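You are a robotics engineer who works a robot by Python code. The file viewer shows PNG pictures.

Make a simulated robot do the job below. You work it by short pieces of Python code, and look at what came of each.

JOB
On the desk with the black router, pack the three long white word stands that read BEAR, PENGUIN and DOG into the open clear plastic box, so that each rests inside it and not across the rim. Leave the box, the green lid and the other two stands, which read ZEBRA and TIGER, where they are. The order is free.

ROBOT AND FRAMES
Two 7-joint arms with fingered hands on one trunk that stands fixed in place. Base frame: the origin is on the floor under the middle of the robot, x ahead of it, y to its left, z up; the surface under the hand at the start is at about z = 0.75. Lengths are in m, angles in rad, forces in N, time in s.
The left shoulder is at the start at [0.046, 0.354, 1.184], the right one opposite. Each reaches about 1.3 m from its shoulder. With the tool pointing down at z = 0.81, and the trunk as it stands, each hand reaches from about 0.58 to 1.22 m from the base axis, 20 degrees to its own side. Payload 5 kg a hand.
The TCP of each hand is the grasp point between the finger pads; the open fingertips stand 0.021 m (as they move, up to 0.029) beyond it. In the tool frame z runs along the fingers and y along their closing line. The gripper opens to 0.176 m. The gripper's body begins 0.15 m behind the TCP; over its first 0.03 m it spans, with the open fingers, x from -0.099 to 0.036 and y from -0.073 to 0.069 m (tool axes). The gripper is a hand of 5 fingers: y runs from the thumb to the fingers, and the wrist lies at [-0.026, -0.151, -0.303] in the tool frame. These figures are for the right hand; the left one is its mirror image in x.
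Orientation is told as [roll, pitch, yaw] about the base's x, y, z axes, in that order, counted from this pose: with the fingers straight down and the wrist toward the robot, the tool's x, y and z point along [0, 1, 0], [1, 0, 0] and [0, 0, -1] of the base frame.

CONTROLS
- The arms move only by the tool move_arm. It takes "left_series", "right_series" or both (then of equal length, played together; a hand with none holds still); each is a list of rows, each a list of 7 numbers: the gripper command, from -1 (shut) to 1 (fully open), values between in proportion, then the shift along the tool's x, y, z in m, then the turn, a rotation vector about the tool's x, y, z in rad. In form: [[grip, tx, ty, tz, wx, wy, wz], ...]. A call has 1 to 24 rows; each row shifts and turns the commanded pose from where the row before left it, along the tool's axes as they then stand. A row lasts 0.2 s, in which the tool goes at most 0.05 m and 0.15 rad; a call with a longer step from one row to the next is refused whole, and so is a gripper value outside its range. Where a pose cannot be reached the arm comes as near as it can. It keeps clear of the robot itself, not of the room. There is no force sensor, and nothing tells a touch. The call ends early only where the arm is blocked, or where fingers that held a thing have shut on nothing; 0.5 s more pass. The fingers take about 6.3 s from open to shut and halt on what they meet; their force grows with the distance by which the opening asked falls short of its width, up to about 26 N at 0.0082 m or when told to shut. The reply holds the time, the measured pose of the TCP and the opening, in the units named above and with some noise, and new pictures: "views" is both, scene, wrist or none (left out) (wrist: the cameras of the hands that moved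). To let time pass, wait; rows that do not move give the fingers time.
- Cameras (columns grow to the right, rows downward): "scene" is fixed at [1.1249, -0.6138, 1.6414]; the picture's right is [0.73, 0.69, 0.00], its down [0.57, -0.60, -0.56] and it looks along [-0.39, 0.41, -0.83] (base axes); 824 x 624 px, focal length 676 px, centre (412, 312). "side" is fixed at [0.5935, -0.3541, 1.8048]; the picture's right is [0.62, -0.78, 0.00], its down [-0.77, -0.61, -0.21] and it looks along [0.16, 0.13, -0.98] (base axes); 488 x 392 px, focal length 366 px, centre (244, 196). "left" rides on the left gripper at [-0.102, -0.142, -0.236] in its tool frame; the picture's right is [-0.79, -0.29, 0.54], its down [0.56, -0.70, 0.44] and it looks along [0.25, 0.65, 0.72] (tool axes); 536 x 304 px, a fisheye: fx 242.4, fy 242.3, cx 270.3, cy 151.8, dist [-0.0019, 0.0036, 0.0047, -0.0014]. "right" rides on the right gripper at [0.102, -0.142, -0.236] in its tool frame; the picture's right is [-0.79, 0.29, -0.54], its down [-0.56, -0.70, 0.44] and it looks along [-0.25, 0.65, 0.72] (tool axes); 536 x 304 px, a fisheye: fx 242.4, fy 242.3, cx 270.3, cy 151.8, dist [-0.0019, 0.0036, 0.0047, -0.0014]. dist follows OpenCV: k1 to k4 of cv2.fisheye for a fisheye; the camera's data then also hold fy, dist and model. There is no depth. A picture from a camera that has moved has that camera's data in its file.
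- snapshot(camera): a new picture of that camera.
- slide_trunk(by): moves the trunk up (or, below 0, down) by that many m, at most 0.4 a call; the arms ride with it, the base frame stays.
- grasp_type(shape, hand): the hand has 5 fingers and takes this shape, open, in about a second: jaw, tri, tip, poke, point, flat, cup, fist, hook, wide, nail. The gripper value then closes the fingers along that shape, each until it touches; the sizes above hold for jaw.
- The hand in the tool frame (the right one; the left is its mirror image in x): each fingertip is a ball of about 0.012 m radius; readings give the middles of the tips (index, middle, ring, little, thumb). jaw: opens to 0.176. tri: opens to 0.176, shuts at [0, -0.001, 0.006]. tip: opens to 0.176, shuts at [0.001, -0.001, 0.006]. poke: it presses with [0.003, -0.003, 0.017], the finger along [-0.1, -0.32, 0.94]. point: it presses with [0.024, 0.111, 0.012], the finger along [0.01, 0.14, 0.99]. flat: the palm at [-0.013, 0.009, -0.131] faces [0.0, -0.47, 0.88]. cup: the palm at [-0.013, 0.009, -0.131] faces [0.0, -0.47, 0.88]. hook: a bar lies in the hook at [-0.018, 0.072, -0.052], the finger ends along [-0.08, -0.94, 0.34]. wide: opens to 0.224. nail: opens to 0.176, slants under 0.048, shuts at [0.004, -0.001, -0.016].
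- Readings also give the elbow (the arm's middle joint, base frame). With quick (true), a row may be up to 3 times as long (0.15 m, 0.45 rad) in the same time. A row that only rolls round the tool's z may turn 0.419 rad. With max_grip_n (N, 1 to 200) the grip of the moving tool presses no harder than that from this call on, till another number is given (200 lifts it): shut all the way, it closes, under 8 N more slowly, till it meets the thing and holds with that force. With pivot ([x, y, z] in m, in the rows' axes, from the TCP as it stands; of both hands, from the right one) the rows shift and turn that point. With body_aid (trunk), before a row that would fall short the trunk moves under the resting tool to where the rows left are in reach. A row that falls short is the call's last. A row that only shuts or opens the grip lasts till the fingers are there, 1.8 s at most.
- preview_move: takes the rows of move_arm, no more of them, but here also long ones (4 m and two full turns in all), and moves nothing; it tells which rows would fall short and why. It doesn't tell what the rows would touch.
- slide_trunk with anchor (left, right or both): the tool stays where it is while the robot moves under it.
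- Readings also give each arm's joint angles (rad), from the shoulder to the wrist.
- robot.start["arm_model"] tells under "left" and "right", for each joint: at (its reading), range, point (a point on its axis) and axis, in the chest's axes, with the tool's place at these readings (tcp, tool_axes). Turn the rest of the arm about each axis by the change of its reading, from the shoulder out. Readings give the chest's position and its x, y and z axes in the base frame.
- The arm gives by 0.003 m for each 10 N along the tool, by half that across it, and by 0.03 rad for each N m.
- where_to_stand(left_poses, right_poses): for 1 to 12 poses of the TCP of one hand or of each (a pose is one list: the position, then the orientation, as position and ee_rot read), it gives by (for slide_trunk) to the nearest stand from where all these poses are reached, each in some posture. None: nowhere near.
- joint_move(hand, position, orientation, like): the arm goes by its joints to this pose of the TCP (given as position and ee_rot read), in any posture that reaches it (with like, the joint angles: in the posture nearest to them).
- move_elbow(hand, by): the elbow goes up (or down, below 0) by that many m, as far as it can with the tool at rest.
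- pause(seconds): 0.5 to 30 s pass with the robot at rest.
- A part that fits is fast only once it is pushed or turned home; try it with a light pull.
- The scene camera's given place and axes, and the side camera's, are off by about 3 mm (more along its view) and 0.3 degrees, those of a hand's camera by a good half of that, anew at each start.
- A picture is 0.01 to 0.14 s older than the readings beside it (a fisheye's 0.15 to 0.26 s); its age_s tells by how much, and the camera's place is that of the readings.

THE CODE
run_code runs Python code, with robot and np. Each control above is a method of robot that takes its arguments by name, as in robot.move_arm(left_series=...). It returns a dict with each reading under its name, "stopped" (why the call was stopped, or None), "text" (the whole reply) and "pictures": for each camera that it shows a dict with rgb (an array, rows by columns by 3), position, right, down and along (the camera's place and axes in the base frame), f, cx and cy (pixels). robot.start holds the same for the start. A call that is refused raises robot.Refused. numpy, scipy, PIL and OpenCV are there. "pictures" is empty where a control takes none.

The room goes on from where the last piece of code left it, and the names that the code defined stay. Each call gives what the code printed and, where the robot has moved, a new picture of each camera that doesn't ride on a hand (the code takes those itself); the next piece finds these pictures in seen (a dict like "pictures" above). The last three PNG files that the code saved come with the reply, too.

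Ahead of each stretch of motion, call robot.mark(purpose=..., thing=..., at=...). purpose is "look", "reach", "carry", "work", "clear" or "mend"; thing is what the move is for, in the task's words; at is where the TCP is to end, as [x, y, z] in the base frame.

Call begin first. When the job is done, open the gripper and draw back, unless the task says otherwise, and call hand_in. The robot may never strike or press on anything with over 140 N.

Request:
begin()

```text
The code runs in /workdir/runs/start0.
t: 0.0
left_position: [0.7319, 0.0972, 1.048]
left_ee_rot: [0.001, 0.002, 0.0]
left_gripper_width: 0.176
left_shape: jaw
left_fingertips: [[-0.011, 0.1007, 0.006], [0.0189, 0.1003, 0.0064], [0.0483, 0.1012, 0.0005], [0.0752, 0.0986, -0.0317], [0.0, -0.1012, 0.0035]]
left_joint angles: [1.433, 0.349, -0.904, 1.976, 0.82, -2.037, 1.145]
left_elbow: [0.5151, 0.4958, 1.0932]
right_position: [0.6912, -0.5988, 1.047]
right_ee_rot: [-0.004, 0.003, 0.003]
right_gripper_width: 0.1756
right_shape: jaw
right_fingertips: [[0.0111, 0.1, 0.006], [-0.0182, 0.0996, 0.0073], [-0.0477, 0.1009, -0.0001], [-0.0745, 0.0979, -0.0316], [0.0001, -0.1013, 0.0039]]
right_joint angles: [0.948, 1.244, -0.305, 2.018, 1.234, -1.614, 0.517]
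right_elbow: [0.1961, -0.8245, 1.0959]
trunk travel left (down, up): [-0.344, 0.457]
chest position: [0.0429, -0.0015, 1.186]
chest axes: [[0.9931, -0.0002, -0.1175], [0.0002, 1.0, 0.0001], [0.1175, -0.0001, 0.9931]]
at 0 s; pictures: scene, side
```

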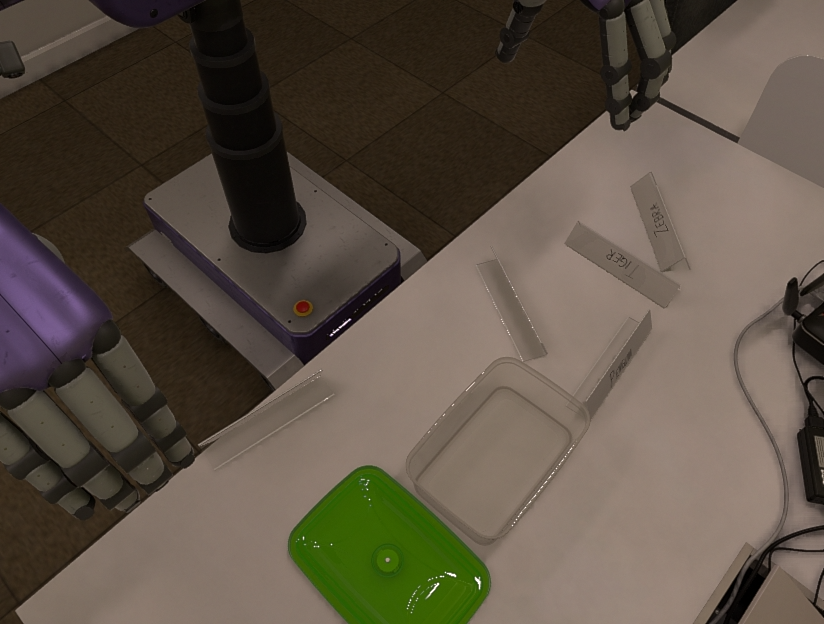

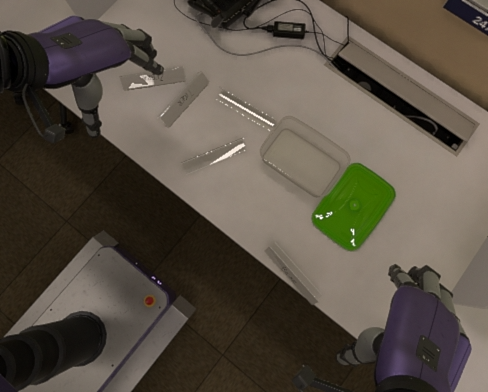

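```python
from PIL import Image
import cv2
print(robot.start.keys())
P={}
for c in ['scene','side','left','right']:
    r=robot.snapshot(camera=c)
    P[c]=r['pictures'][c]
    print(c,{k:v for k,v in P[c].items() if k!='rgb'})
def save(im,name,box=None,s=3,gain=1.0):
    a=im['rgb'] if isinstance(im,dict) else im
    if box: a=a[box[1]:box[3],box[0]:box[2]]
    a=np.clip(a.astype(float)*gain,0,255).astype(np.uint8)
    a=cv2.resize(a,None,fx=s,fy=s,interpolation=cv2.INTER_CUBIC)
    Image.fromarray(a).save(name)
save(P['scene'],'a.png',(440,150,740,450),4,1.5)
save(P['left'],'b.png',None,2.5,1.3)
save(P['right'],'c.png',None,2.5,1.3)
print(robot.start['arm_model'])
```

```text
dict_keys(['stopped', 'text', 't', 'left_position', 'left_ee_rot', 'left_gripper_width', 'left_shape', 'left_fingertips', 'left_joint angles', 'left_elbow', 'right_position', 'right_ee_rot', 'right_gripper_width', 'right_shape', 'right_fingertips', 'right_joint angles', 'right_elbow', 'trunk travel left (down, up)', 'chest position', 'chest axes', 'pictures', 'arm_model'])
scene {'position': array([ 1.1249, -0.6138,  1.6414]), 'right': array([0.7255, 0.6883, 0.    ]), 'down': array([ 0.5683, -0.5991, -0.5641]), 'along': array([-0.3882,  0.4092, -0.8257]), 'f': 676.3, 'cx': 412.0, 'cy': 312.0, 'age_s': 0.086}
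side {'position': array([ 0.5935, -0.3541,  1.8048]), 'right': array([ 0.6202, -0.7844,  0.    ]), 'down': array([-0.767 , -0.6065, -0.2094]), 'along': array([ 0.1643,  0.1299, -0.9778]), 'f': 365.7, 'cx': 244.0, 'cy': 196.0, 'age_s': 0.112}
left {'position': array([ 0.5897, -0.0057,  1.2856]), 'right': array([-0.2864, -0.791 , -0.5407]), 'down': array([-0.7036,  0.5566, -0.4417]), 'along': array([ 0.6504,  0.2539, -0.7159]), 'f': 242.4, 'cx': 270.3, 'cy': 151.8, 'fy': 242.3, 'dist': array([-0.0019,  0.0036,  0.0047, -0.0014]), 'model': 'fisheye', 'age_s': 0.207}
right {'position': array([ 0.5499, -0.4975,  1.2836]), 'right': array([ 0.2902, -0.7889,  0.5416]), 'down': array([-0.7028, -0.5598, -0.4389]), 'along': array([ 0.6495, -0.2533, -0.7169]), 'f': 242.4, 'cx': 270.3, 'cy': 151.8, 'fy': 242.3, 'dist': array([-0.0019,  0.0036,  0.0047, -0.0014]), 'model': 'fisheye', 'age_s': 0.206}
{'left': {'at': [1.43326, 0.34994, -0.90443, 1.97519, 0.82048, -2.03662, 1.14441], 'range': [[-1.15192, 2.96706], [-0.40143, 2.56563], [-2.56563, 2.56563], [0.03491, 2.51327], [-2.86234, 2.86234], [-2.00713, 2.00713], [-3.00197, 3.00197]], 'point': [[0.003, 0.2685, -0.001], [0.003, 0.3542, -0.001], [0.1426, 0.4056, -0.0183], [0.481, 0.4982, -0.0373], [0.5099, 0.3791, 0.0526], [0.4939, 0.1241, 0.234], [0.5325, 0.1242, 0.1948]], 'axis': [[0.0, -1.0, 0.0001], [0.1228, 0.0001, 0.9924], [-0.9323, -0.3428, 0.1154], [0.1137, -0.5807, -0.8062], [0.0511, 0.8138, -0.579], [-0.6483, -0.4139, -0.639], [-0.7017, -0.001, 0.7125]], 'slides': [False, False, False, False, False, False, False], 'tcp': [0.6832, 0.0982, -0.0462], 'tool_axes': [[-0.0009, 1.0, 0.0005], [0.9913, 0.0008, 0.1316], [0.1316, 0.0006, -0.9913]]}, 'right': {'at': [0.94754, 1.24459, -0.30613, 2.0176, 1.23482, -1.61408, 0.51679], 'range':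 [[-1.15192, 2.96706], [-0.40143, 2.56563], [-2.56563, 2.56563], [0.03491, 2.51327], [-2.86234, 2.86234], [-2.00713, 2.00713], [-3.00197, 3.00197]], 'point': [[0.003, -0.2683, -0.001], [0.003, -0.354, -0.001], [0.0423, -0.4959, -0.0284], [0.1628, -0.8234, -0.0697], [0.2708, -0.78, 0.0281], [0.4555, -0.6245, 0.2278], [0.494, -0.6246, 0.1885]], 'axis': [[0.0, -1.0, 0.0001], [-0.572, -0.0001, -0.8203], [0.2628, -0.9473, -0.1832], [-0.5686, -0.3054, 0.7638], [0.5895, 0.4964, 0.6373], [0.3543, -0.8678, 0.3483], [0.6998, -0.0011, -0.7144]], 'slides': [False, False, False, False, False, False, False], 'tcp': [0.644, -0.5988, -0.053], 'tool_axes': [[-0.0016, 1.0, -0.003], [0.9917, 0.0019, 0.1289], [0.1289, -0.0028, -0.9916]]}}
at 0 s; pictures: a.png, b.png, c.png
```

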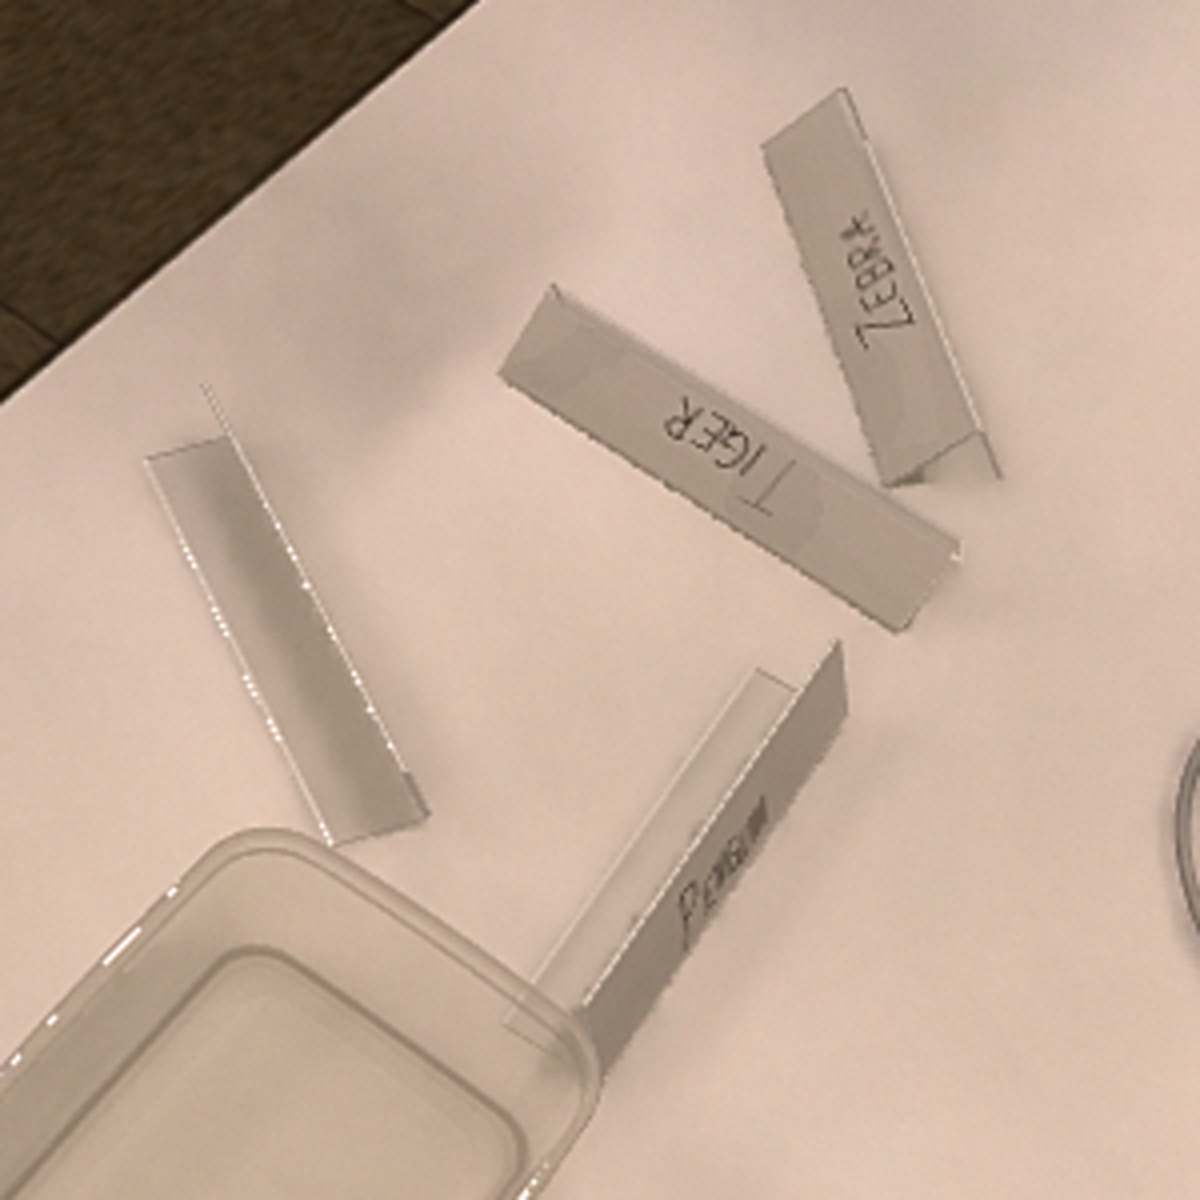

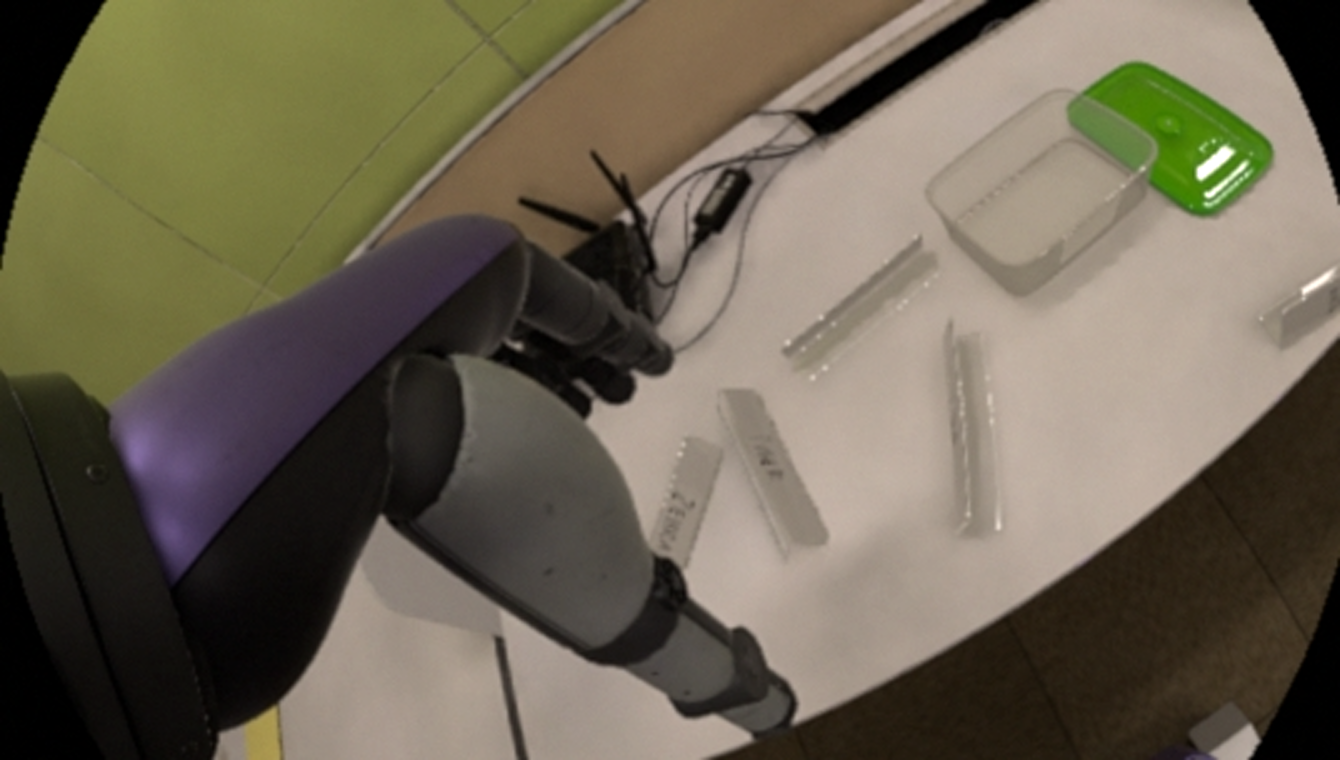

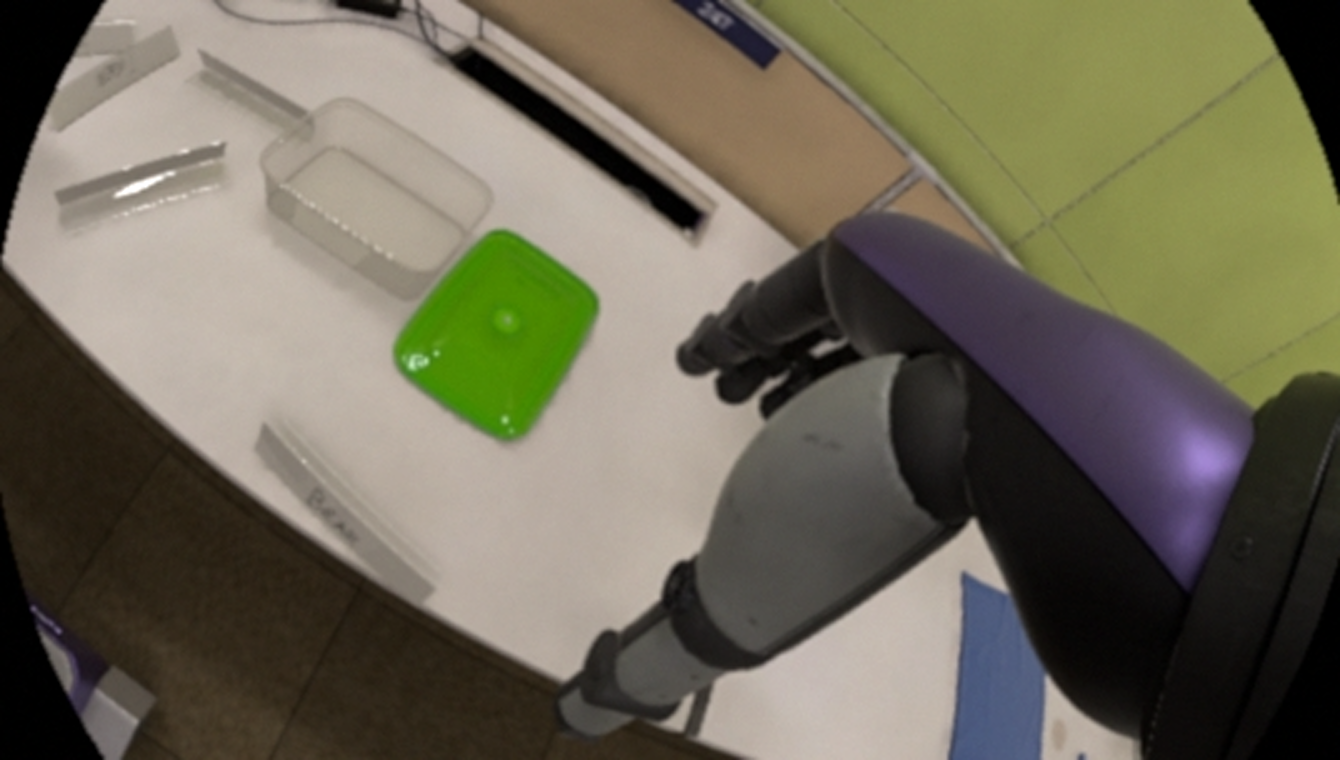

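```python
def avg(c,n=6):
    ims=[robot.snapshot(camera=c)['pictures'][c] for _ in range(n)]
    d=dict(ims[-1]); d['rgb']=np.mean([i['rgb'].astype(float) for i in ims],0)
    return d
P={c:avg(c) for c in ['scene','side','left','right']}
def ray(c,uv):
    u,v=uv
    if c.get('model')=='fisheye':
        K=np.array([[c['f'],0,c['cx']],[0,c['fy'],c['cy']],[0,0,1]])
        x,y=cv2.fisheye.undistortPoints(np.array([[[u,v]]],float),K,np.array(c['dist'],float))[0,0]
    else: x,y=(u-c['cx'])/c['f'],(v-c['cy'])/c['f']
    d=x*c['right']+y*c['down']+c['along']
    return d/np.linalg.norm(d)
def hit(c,uv,z=0.75):
    d=ray(c,uv); return c['position']+d*(z-c['position'][2])/d[2]
def proj(c,p):
    p=np.atleast_2d(p)-c['position']
    x,y,z=p@c['right'],p@c['down'],p@c['along']
    if c.get('model')=='fisheye':
        r=np.hypot(x,y)+1e-12; th=np.arctan2(r,z); k=c['dist']
        td=th*(1+k[0]*th**2+k[1]*th**4+k[2]*th**6+k[3]*th**8)
        return np.c_[c['cx']+c['f']*td*x/r,c['cy']+c['fy']*td*y/r]
    return np.c_[c['cx']+c['f']*x/z,c['cy']+c['f']*y/z]
def tri(obs):
    A=np.zeros((3,3));b=np.zeros(3)
    for c,uv in obs:
        d=ray(c,uv);M=np.eye(3)-np.outer(d,d);A+=M;b+=M@c['position']
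    p=np.linalg.solve(A,b)
    return p,[np.round(proj(c,p)[0]-uv,1) for c,uv in obs]
def crop(c,box,s,grid=10,stretch=True,lines=None):
    a=c['rgb'][box[1]:box[3],box[0]:box[2]].astype(np.float32)
    if stretch:
        lo,hi=np.percentile(a,1),np.percentile(a,99.3)
        if not isinstance(stretch,bool): lo,hi=stretch
        a=(a-lo)/(hi-lo)*235+10
    a=cv2.resize(a,None,fx=s,fy=s,interpolation=cv2.INTER_CUBIC)
    a=np.ascontiguousarray(np.clip(a,0,255).astype(np.uint8))
    if grid:
        for u in range(-(-box[0]//grid)*grid,box[2],grid):
            X=int((u-box[0]+.5)*s); cv2.line(a,(X,0),(X,8),(255,0,0),1); cv2.putText(a,str(u),(X-12,20),0,.35,(255,0,0),1)
        for v in range(-(-box[1]//grid)*grid,box[3],grid):
            Y=int((v-box[1]+.5)*s); cv2.line(a,(0,Y),(8,Y),(255,0,0),1); cv2.putText(a,str(v),(10,Y+4),0,.35,(255,0,0),1)
    if lines is not None:
        for L in lines:
            L=np.array(L); Q=np.concatenate([np.linspace(L[i],L[i+1],8) for i in range(len(L)-1)])
            q=(proj(c,Q)-np.array(box[:2])+.5)*s
            cv2.polylines(a,[np.round(q).astype(np.int32)],False,(0,80,255),1,cv2.LINE_AA)
    return a
def sv(a,n): Image.fromarray(a).save(n)
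sv(crop(P['scene'],(185,355,355,485),7,stretch=(70,170)),'a.png')
sv(crop(P['side'],(110,55,370,315),5,stretch=(70,180)),'b.png')
sv(crop(P['left'],(290,20,536,230),6,stretch=(70,180)),'c.png')
```

```text
at 0 s; pictures: a.png, b.png, c.png
```

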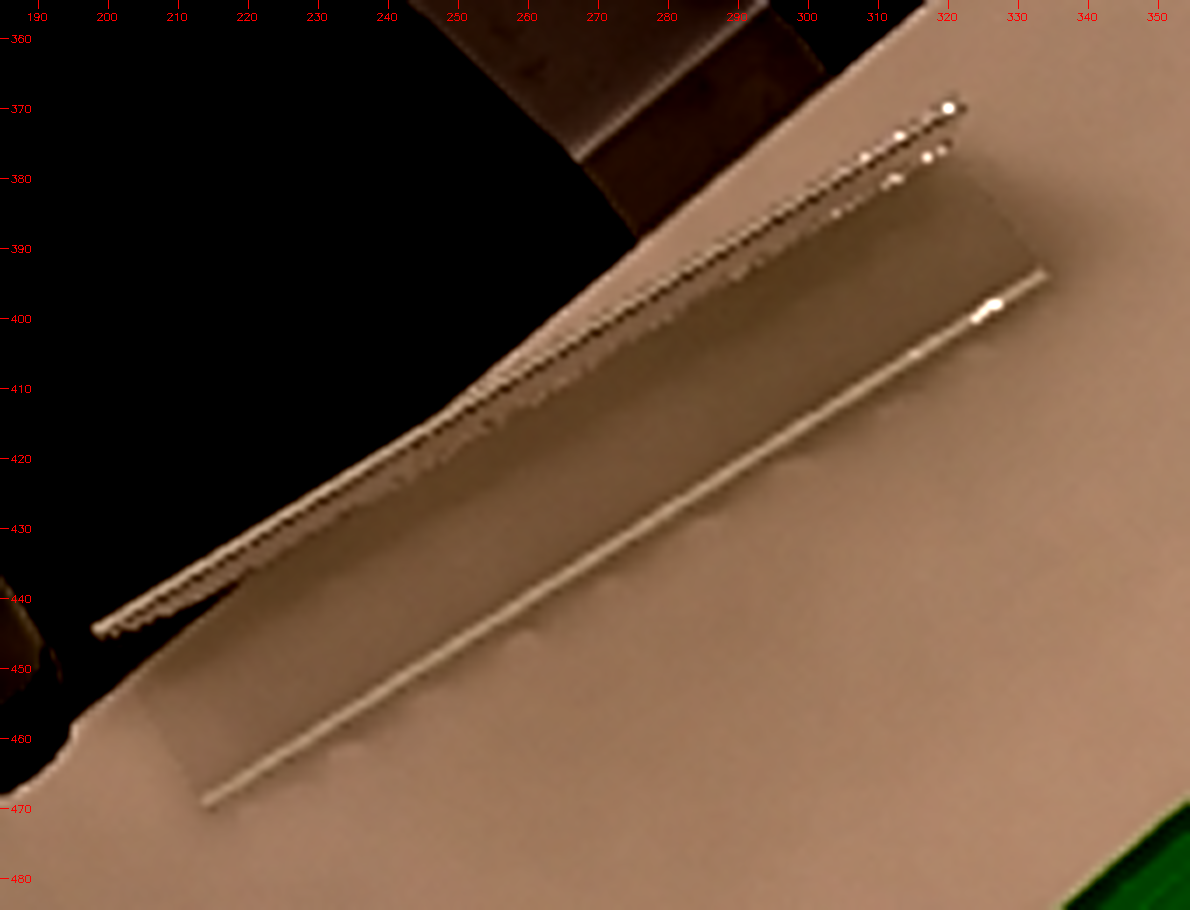

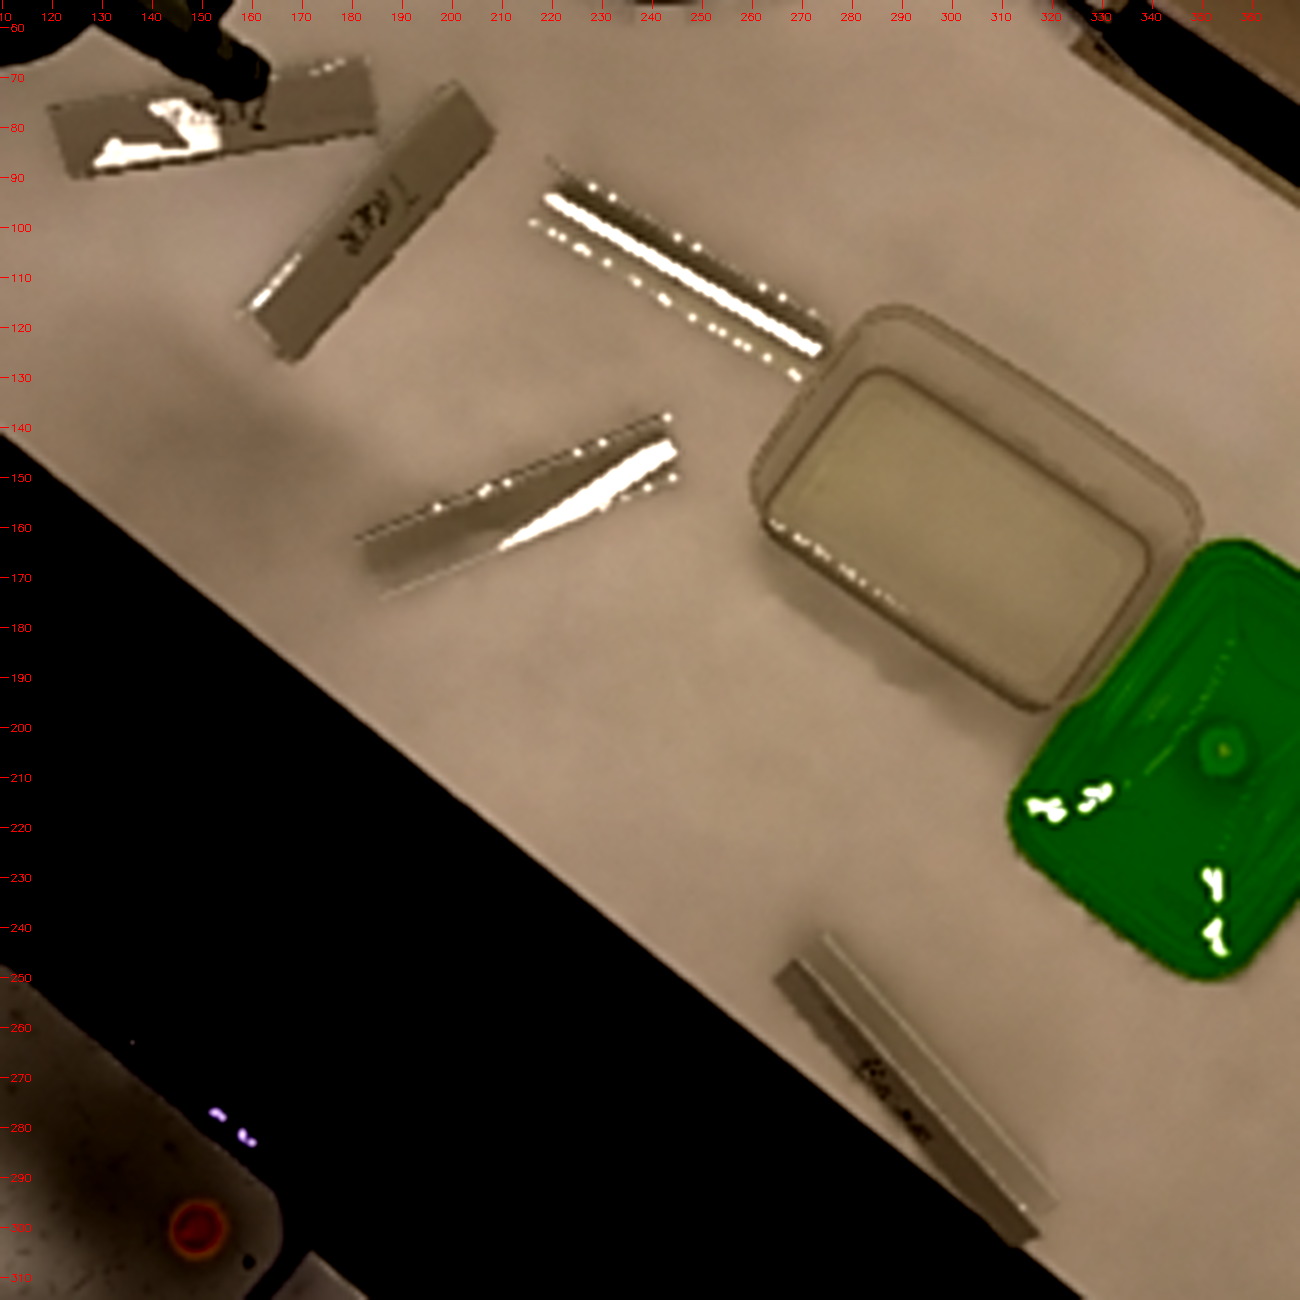

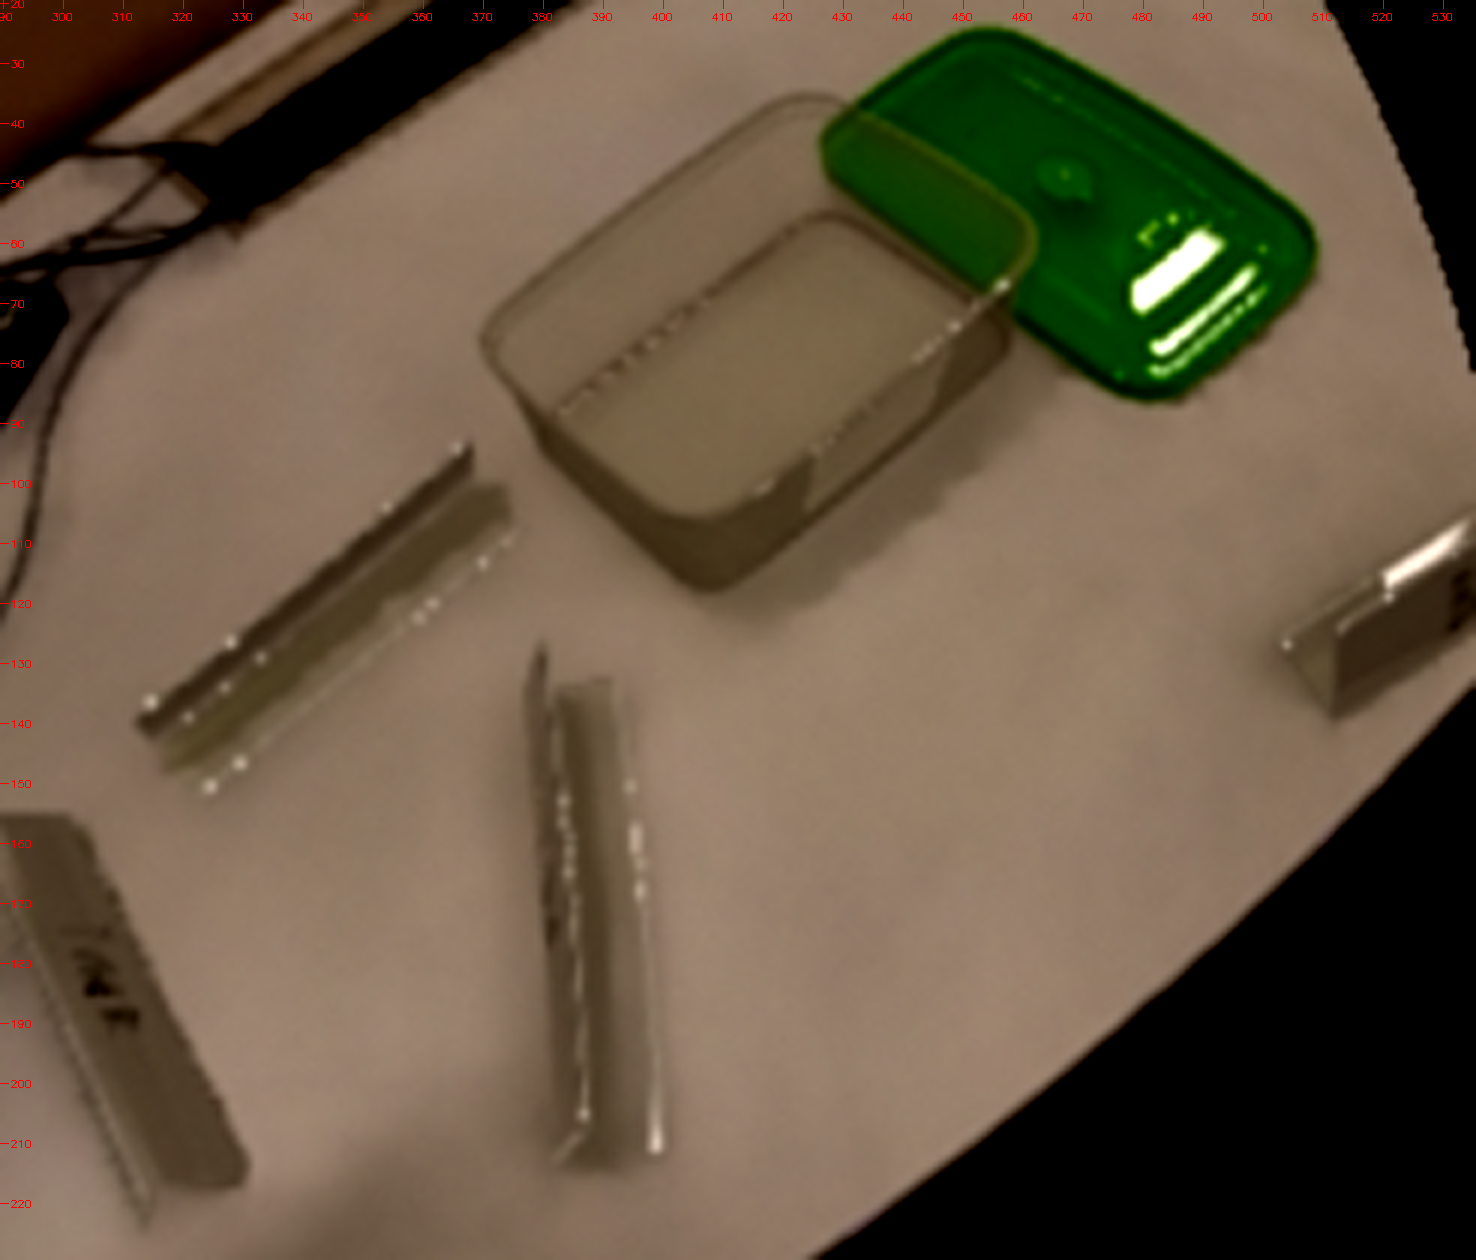

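```python
sv(crop(P['scene'],(460,230,670,430),6,stretch=(60,170)),'a.png')
sv(crop(P['scene'],(395,345,605,555),6,stretch=(60,170)),'b.png')
sv(crop(P['right'],(10,5,250,255),5,stretch=(70,200)),'c.png')
```

```text
at 0 s; pictures: a.png, b.png, c.png
```

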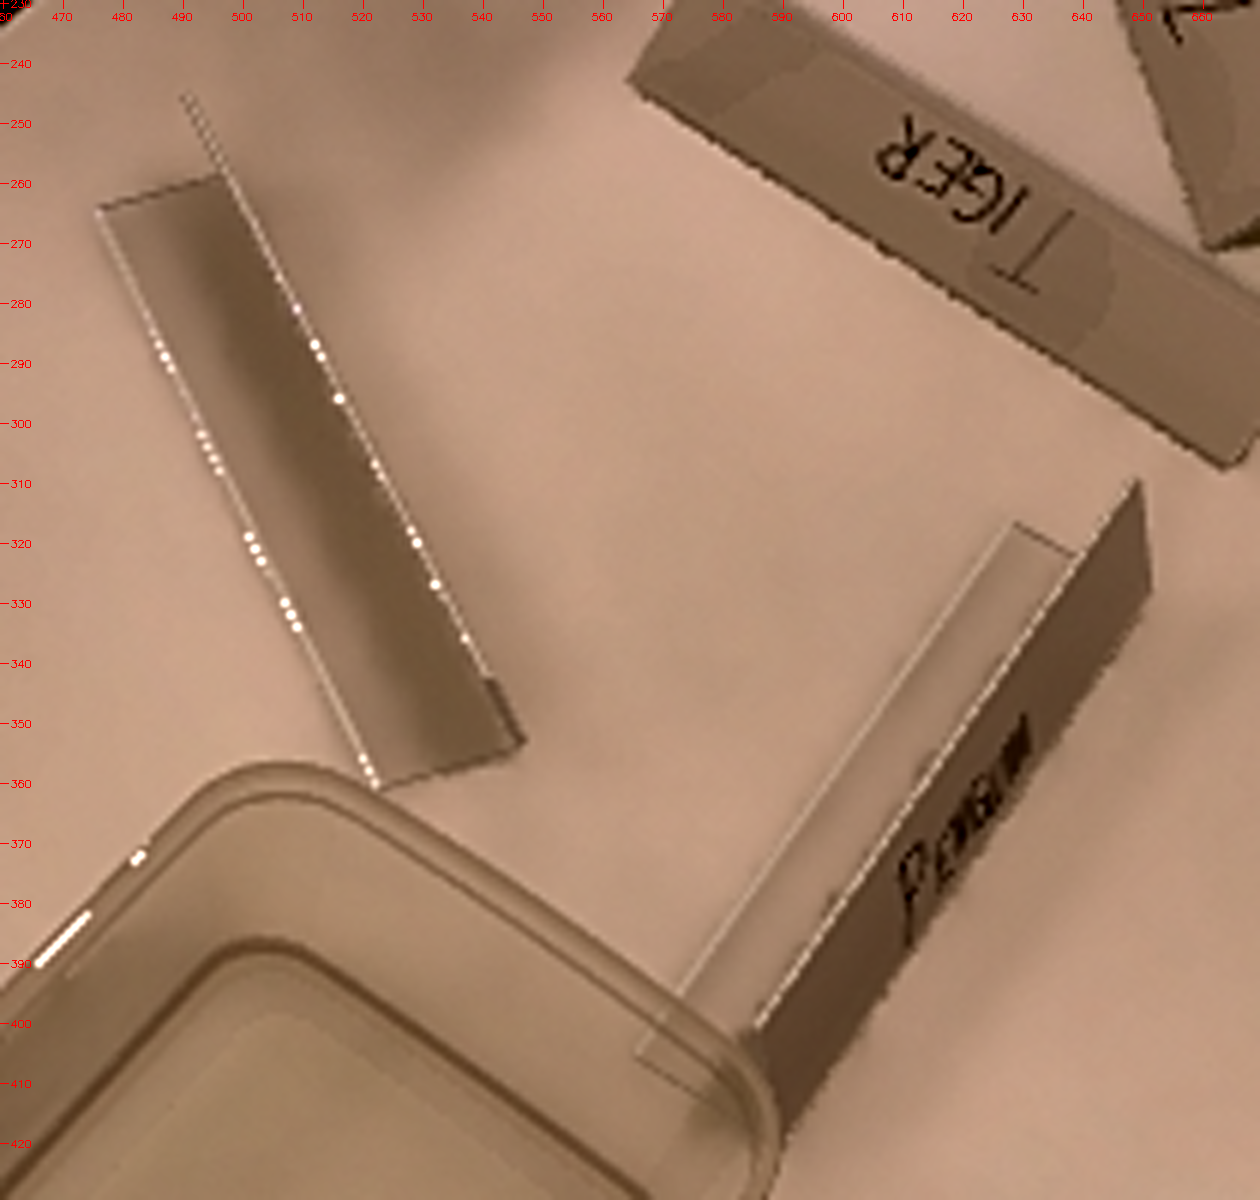

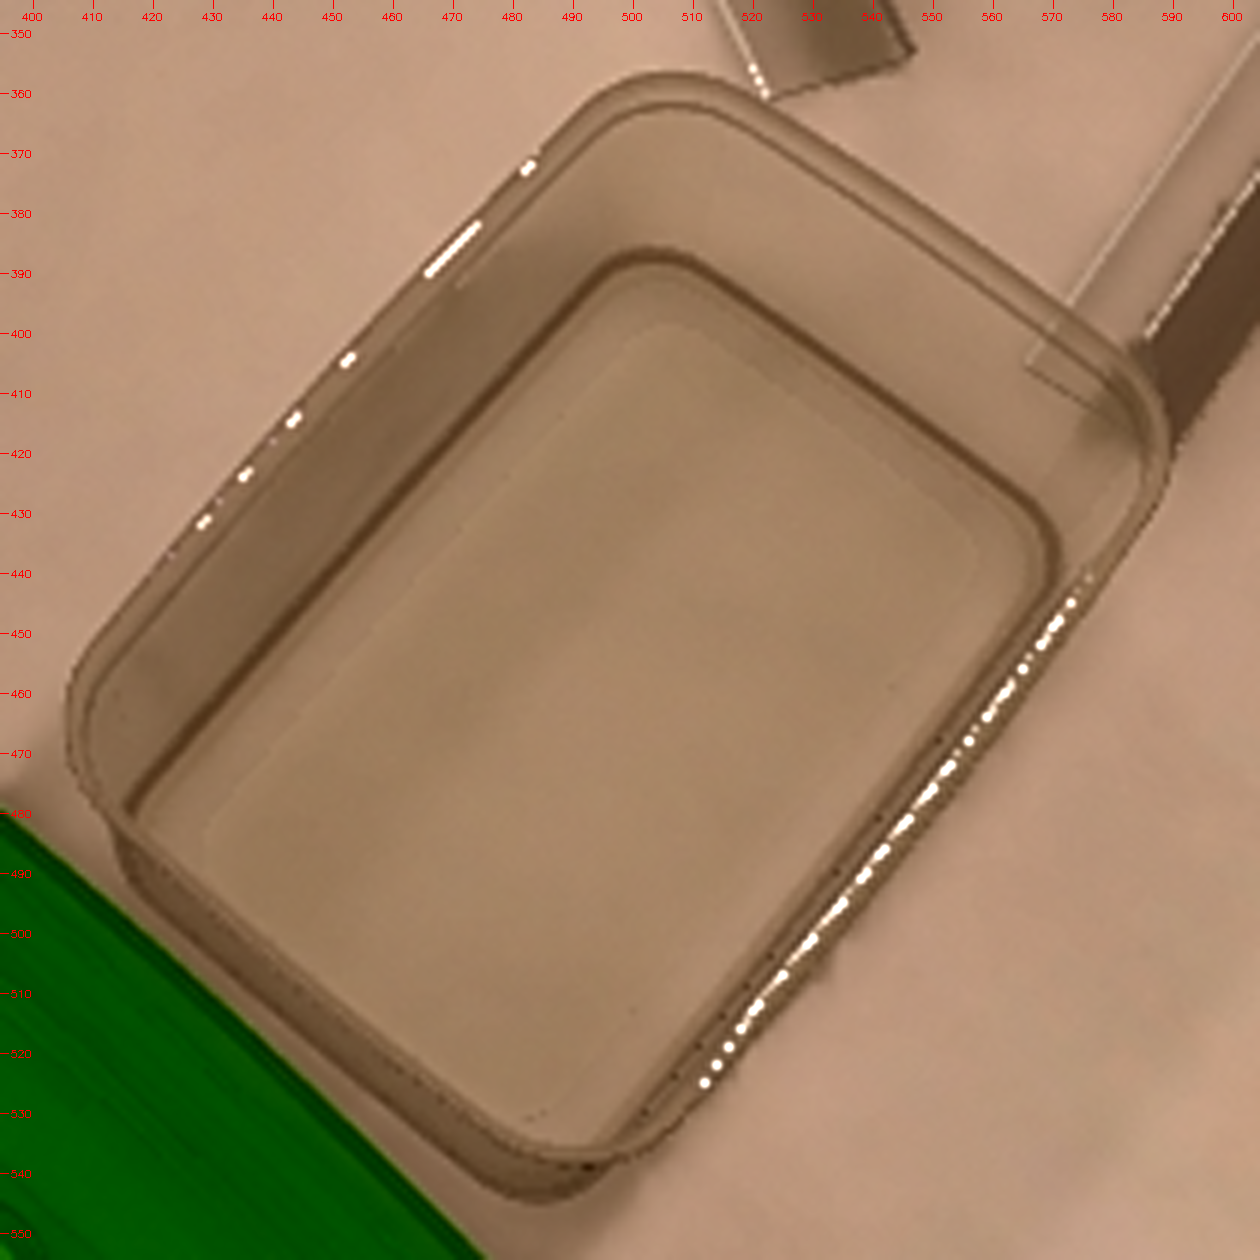

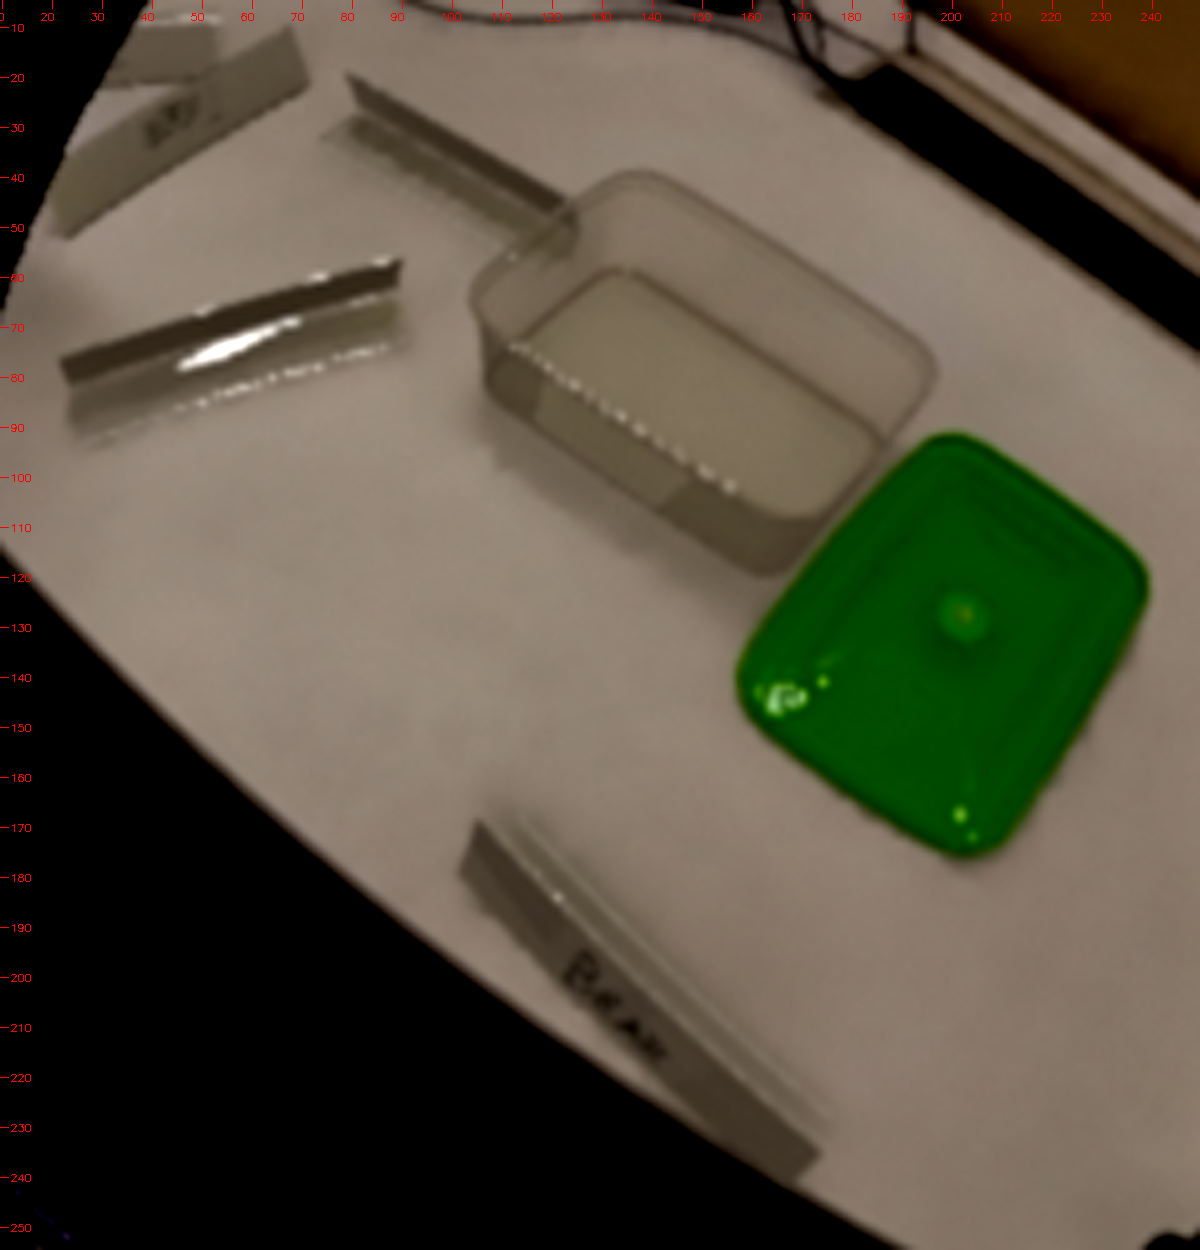

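```python
O={'DOG':{'scene':dict(F0=(475.7,264.3),F1=(522.5,361),A1=(546.8,353.3),T0=(490,245),T1=(541,342.5)),
'side':dict(F0=(186,174),F1=(245,150),T0=(181,162.3),T1=(243.5,137.5)),
'left':dict(F0=(399,211.5),F1=(392.5,132.5),T1=(380,126.5),T0=(387,207),A0=(382,213)),
'right':dict(T0=(21.5,76.5),T1=(90,56.3),F0=(25,94),F1=(91,73.5))},
'PEN':{'scene':dict(F0=(628.3,316.5),F1=(565.5,405.3),T0=(649.2,309.3),A0=(651.7,328),T1=(585,401)),
'side':dict(F0=(215.5,98.5),F1=(270,130.5),T0=(219,86),T1=(275,119)),
'left':dict(F0=(323,151.5),F1=(375,108.5),T0=(312,139.5),T1=(367.7,93)),
'right':dict(T0=(78.8,19),F0=(74,32))},
'BEAR':{'scene':dict(F0=(334,393.5),F1=(213.5,469.3),T0=(322,369),T1=(198,444.3)),
'side':dict(F0=(274.5,241.5),F1=(321,295.5),T0=(269,246),T1=(317.7,301),A0=(264.3,250)),
'left':dict(F0=(503.5,127),T0=(512.3,124.5),A0=(512,139.5)),
'right':dict(T0=(105.5,168.3),A0=(101.3,179),T1=(174,235))}}
np.set_printoptions(precision=4,suppress=True,linewidth=150)
for n,o in O.items():
    for k in ['F0','F1','A0','A1','T0','T1']:
        obs=[(P[c],np.array(o[c][k])) for c in o if k in o[c]]
        if len(obs)>1: print(n,k,*tri(obs))
        elif obs: print(n,k,'hit',hit(*obs[0]))
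print(tri([(P['scene'],(387.5,560)),(P['side'],(354.3,204.3)),(P['left'],(467,48.5)),(P['right'],(202.6,127.3))]))
```

```text
DOG F0 [ 0.7169 -0.035   0.7545] [array([-2.3,  0.8]), array([-0.4, -0.9]), array([-0. ,  0.7]), array([ 0.6, -0.6])]
DOG F1 [ 0.8872 -0.1284  0.7556] [array([-3.5, -0.2]), array([ 0.7, -1.2]), array([-0.4,  1.5]), array([ 0.7, -0.7])]
DOG A0 hit [ 0.7381 -0.0024  0.75  ]
DOG A1 hit [ 0.9084 -0.0855  0.75  ]
DOG T0 [ 0.7286 -0.0163  0.7973] [array([-1.6,  0.9]), array([-0. , -0.2]), array([-0.2,  0.9]), array([ 0.4, -1. ])]
DOG T1 [ 0.9003 -0.1075  0.7958] [array([-2.6,  0.9]), array([-0.6, -0.9]), array([-0.3,  0.2]), array([ 0.5, -0.3])]
PEN F0 [0.9597 0.0465 0.7605] [array([-3.1,  0.3]), array([ 0.4, -1. ]), array([-0.9,  0.5]), array([ 0.3, -0. ])]
PEN F1 [ 0.9823 -0.1431  0.7529] [array([-1.6,  1.9]), array([-1.3, -1.7]), array([ 1.1, -0.4])]
PEN A0 hit [0.9999 0.0651 0.75  ]
PEN T0 [0.9831 0.0507 0.798 ] [array([-2.9,  0.7]), array([-0.2, -0.8]), array([-0.5,  0.7]), array([ 0.8, -0.4])]
PEN T1 [ 1.0038 -0.1438  0.7988] [array([-2.6,  1.3]), array([-0.6, -1.5]), array([ 0.3, -0.1])]
BEAR F0 [ 0.7212 -0.3627  0.7554] [array([-3.9,  0.3]), array([-0.5, -1.1]), array([-1. , -0.1])]
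BEAR F1 [ 0.6837 -0.5546  0.7458] [array([-3.6,  1.1]), array([-0.9, -1.6])]
BEAR A0 [ 0.6822 -0.356   0.7587] [array([-0.4, -0.4]), array([ 0.2, -0. ]), array([0.4, 0.2])]
BEAR T0 [ 0.6982 -0.3583  0.7952] [array([-3.3,  0.1]), array([-0.2, -1.3]), array([-0.1,  0.9]), array([ 0.6, -0.6])]
BEAR T1 [ 0.6625 -0.5494  0.79  ] [array([-2.7,  0.8]), array([-0.4, -1.1]), array([-0.3, -0.1])]
(array([ 0.9475, -0.4784,  0.7712]), [array([-4. , -0.1]), array([-0.2, -1.2]), array([-0.4,  0.6]), array([ 0.5, -0.2])])
at 0 s; pictures: none, as the robot has not moved
```

```python
from scipy.spatial.transform import Rotation as Rot
from scipy.optimize import least_squares
def adj(c,d):
    c=dict(c);R=Rot.from_rotvec(d[3:]).as_matrix()
    c['position']=c['position']+d[:3]
    for k in ['right','down','along']: c[k]=R@c[k]
    if c.get('model')!='fisheye': c['cx']-=.5;c['cy']-=.5
    return c
def stand(x,y,a,sgn,L,w,t,h,z):
    # x,y centre of fold edge; a: direction from end0 to end1; flat flap goes to sgn*left of direction
    u=np.array([np.cos(a),np.sin(a),0]);n=sgn*np.array([-np.sin(a),np.cos(a),0]);c=np.array([x,y,z])
    D={}
    for i,s in enumerate([-1,1]):
        e=c+s*u*L/2
        D['A%d'%i]=e+[0,0,.001];D['F%d'%i]=e+n*w+[0,0,.0015];D['T%d'%i]=e+n*t+[0,0,h]
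    return D
SG={'DOG':-1,'PEN':-1,'BEAR':1}
cams=['scene','side','left','right']
knob={'scene':(387.5,560),'side':(354.3,204.3),'left':(467,48.5),'right':(202.6,127.3)}
def unpack(x):
    C={c:adj(P[c],x[6*i:6*i+6]) for i,c in enumerate(cams)}
    S={n:stand(*x[29+3*i:32+3*i],SG[n],*x[24:29]) for i,n in enumerate(O)}
    return C,S
def res(x):
    C,S=unpack(x);r=[]
    for n,o in O.items():
        for c in o:
            for k,uv in o[c].items(): r+=list((proj(C[c],S[n][k])[0]-uv)/.6)
    for c in cams: r+=list((proj(C[c],x[38:41])[0]-knob[c])/.5)
    for i,c in enumerate(cams):
        s=1 if i<2 else .7
        r+=list(x[6*i:6*i+3]/(.003*s))+list(x[6*i+3:6*i+6]/(.004*s))
    r.append((x[28]-.75)/.005)
    return np.array(r)
x0=np.r_[np.zeros(24),.195,.045,.02,.042,.75, .823,-.044,-.49, 1.01,-.04,-1.46, .665,-.45,-1.76,.9475,-.478,.77]
sol=least_squares(res,x0,loss='soft_l1',x_scale=.01);X=sol.x
print(X[:24].reshape(4,6));print(X[24:29]);print(X[29:38].reshape(3,3),X[38:]);print(np.std(sol.fun))
print(np.sqrt(np.diag(np.linalg.inv(sol.jac.T@sol.jac)))[24:])
C,S=unpack(X)
for n in S: print(n,S[n])
def slines(D): return [[D[k] for k in ['F0','F1','A1','T1','T0','A0','F0']],[D['A0'],D['A1']]]
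# box
def rrect(x,y,a,L,W,r,z,n=8):
    pts=[]
    for q,(sx,sy) in enumerate([(1,1),(-1,1),(-1,-1),(1,-1)]):
        for t in np.linspace(q*np.pi/2,(q+1)*np.pi/2,n):
            pts.append([sx*(L/2-r)+r*np.cos(t),sy*(W/2-r)+r*np.sin(t)])
    pts.append(pts[0]);pts=np.array(pts)
    R=np.array([[np.cos(a),-np.sin(a)],[np.sin(a),np.cos(a)]])
    return np.c_[pts@R.T+[x,y],np.full(len(pts),z)]
def sd(p,x,y,a,L,W,r):
    d=p[:2]-[x,y];q=np.abs([d[0]*np.cos(a)+d[1]*np.sin(a),-d[0]*np.sin(a)+d[1]*np.cos(a)])-[L/2-r,W/2-r]
    return np.linalg.norm(np.maximum(q,0))+min(max(q),0)-r
def cv(pts,o,s): return [(o[0]+p[0]/s-.5,o[1]+p[1]/s-.5) for p in pts]
rim={'scene':cv([(670,71),(590,100),(400,295),(200,510),(85,645),(66,720),(100,810),(780,103),(950,217),(1120,342),(1171,440),(1145,520),(1000,725),(850,925),(680,1130),(600,1165)],(395,345),6),
'side':cv([(895,304),(850,330),(770,440),(751,480),(950,325),(1100,425),(1180,480),(1202,520)],(110,55),5),
'left':cv([(810,92),(750,118),(600,228),(500,312),(480,345),(900,128),(1000,190),(1036,240)],(290,20),6),
'right':cv([(640,169),(590,188),(480,275),(468,300),(750,222),(900,322),(938,370),(915,412)],(10,5),5)}
bot={'scene':cv([(655,255),(600,275),(400,495),(200,720),(135,800),(750,295),(900,400),(1020,490),(1055,555),(1030,615),(900,790),(700,1040),(540,1198),(300,1035),(170,925)],(395,345),6),
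'side':cv([(880,369),(850,390),(780,495),(765,525),(950,405),(1120,520),(1149,560),(1100,640),(1035,710),(900,630)],(110,55),5),
'left':cv([(825,213),(750,260),(600,380),(900,255),(1008,340),(900,450),(710,590),(600,510)],(290,20),6),
'right':cv([(620,269),(560,305),(750,345),(860,418),(765,574),(600,478),(487,385)],(10,5),5)}
ZT=X[28]
def rb(b):
    r=[]
    for c in rim:
        r+=[sd(hit(C[c],uv,b[6]),*b[:6]) for uv in rim[c]]
        r+=[sd(hit(C[c],uv,ZT+.003),*b[:3],*b[7:10]) for uv in bot[c]]
    return np.array(r)*1000
sb=least_squares(rb,[.93,-.27,-1.5,.22,.16,.025,.82,.2,.14,.02],loss='soft_l1');B=sb.x;print(B,np.std(sb.fun))
BL=[rrect(*B[:7]),rrect(*B[:3],*B[7:10],ZT+.003)]
LL=BL+sum([slines(S[n]) for n in S],[])
sv(crop(C['scene'],(180,220,680,560),3,grid=0,stretch=(40,170),lines=LL),'a.png')
sv(crop(C['left'],(290,20,536,230),5,grid=0,stretch=(70,180),lines=LL),'b.png')
sv(crop(C['right'],(10,5,250,255),5,grid=0,stretch=(70,200),lines=LL),'c.png')
```

```text
[[-0.0007 -0.0009  0.0009 -0.0053  0.0043 -0.0029]
 [ 0.0005  0.0016 -0.0002  0.0015 -0.0015  0.0021]
 [-0.0007  0.0004 -0.001   0.0007  0.0008  0.0015]
 [ 0.0008 -0.0006  0.0001 -0.0007  0.0001 -0.0014]]
[0.1952 0.0392 0.0159 0.0421 0.7529]
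[[ 0.8215 -0.0481 -0.4946]
 [ 1.0096 -0.0446 -1.471 ]
 [ 0.6647 -0.4517 -1.7558]] [ 0.9476 -0.4796  0.7699]
0.7708616818635842
[0.0009 0.0008 0.0008 0.0009 0.0032 0.0021 0.0021 0.0045 0.0025 0.0022 0.0047 0.0019 0.0018 0.0047 0.0022 0.0019 0.0033]
DOG {'A0': array([ 0.7356, -0.0017,  0.7539]), 'F0': array([ 0.717 , -0.0362,  0.7544]), 'T0': array([ 0.7281, -0.0158,  0.7949]), 'A1': array([ 0.9074, -0.0944,  0.7539]), 'F1': array([ 0.8888, -0.1289,  0.7544]), 'T1': array([ 0.8999, -0.1084,  0.7949])}
PEN {'A0': array([0.9999, 0.0525, 0.7539]), 'F0': array([0.9609, 0.0486, 0.7544]), 'T0': array([0.984 , 0.0509, 0.7949]), 'A1': array([ 1.0193, -0.1417,  0.7539]), 'F1': array([ 0.9803, -0.1457,  0.7544]), 'T1': array([ 1.0035, -0.1433,  0.7949])}
BEAR {'A0': array([ 0.6827, -0.3558,  0.7539]), 'F0': array([ 0.7212, -0.363 ,  0.7544]), 'T0': array([ 0.6983, -0.3587,  0.7949]), 'A1': array([ 0.6467, -0.5477,  0.7539]), 'F1': array([ 0.6853, -0.5549,  0.7544]), 'T1': array([ 0.6624, -0.5506,  0.7949])}
[ 0.9593 -0.2815 -1.5229  0.2311  0.1575  0.0332  0.8256  0.2108  0.1325  0.0233] 1.372554186136343
at 0 s; pictures: a.png, b.png, c.png
```

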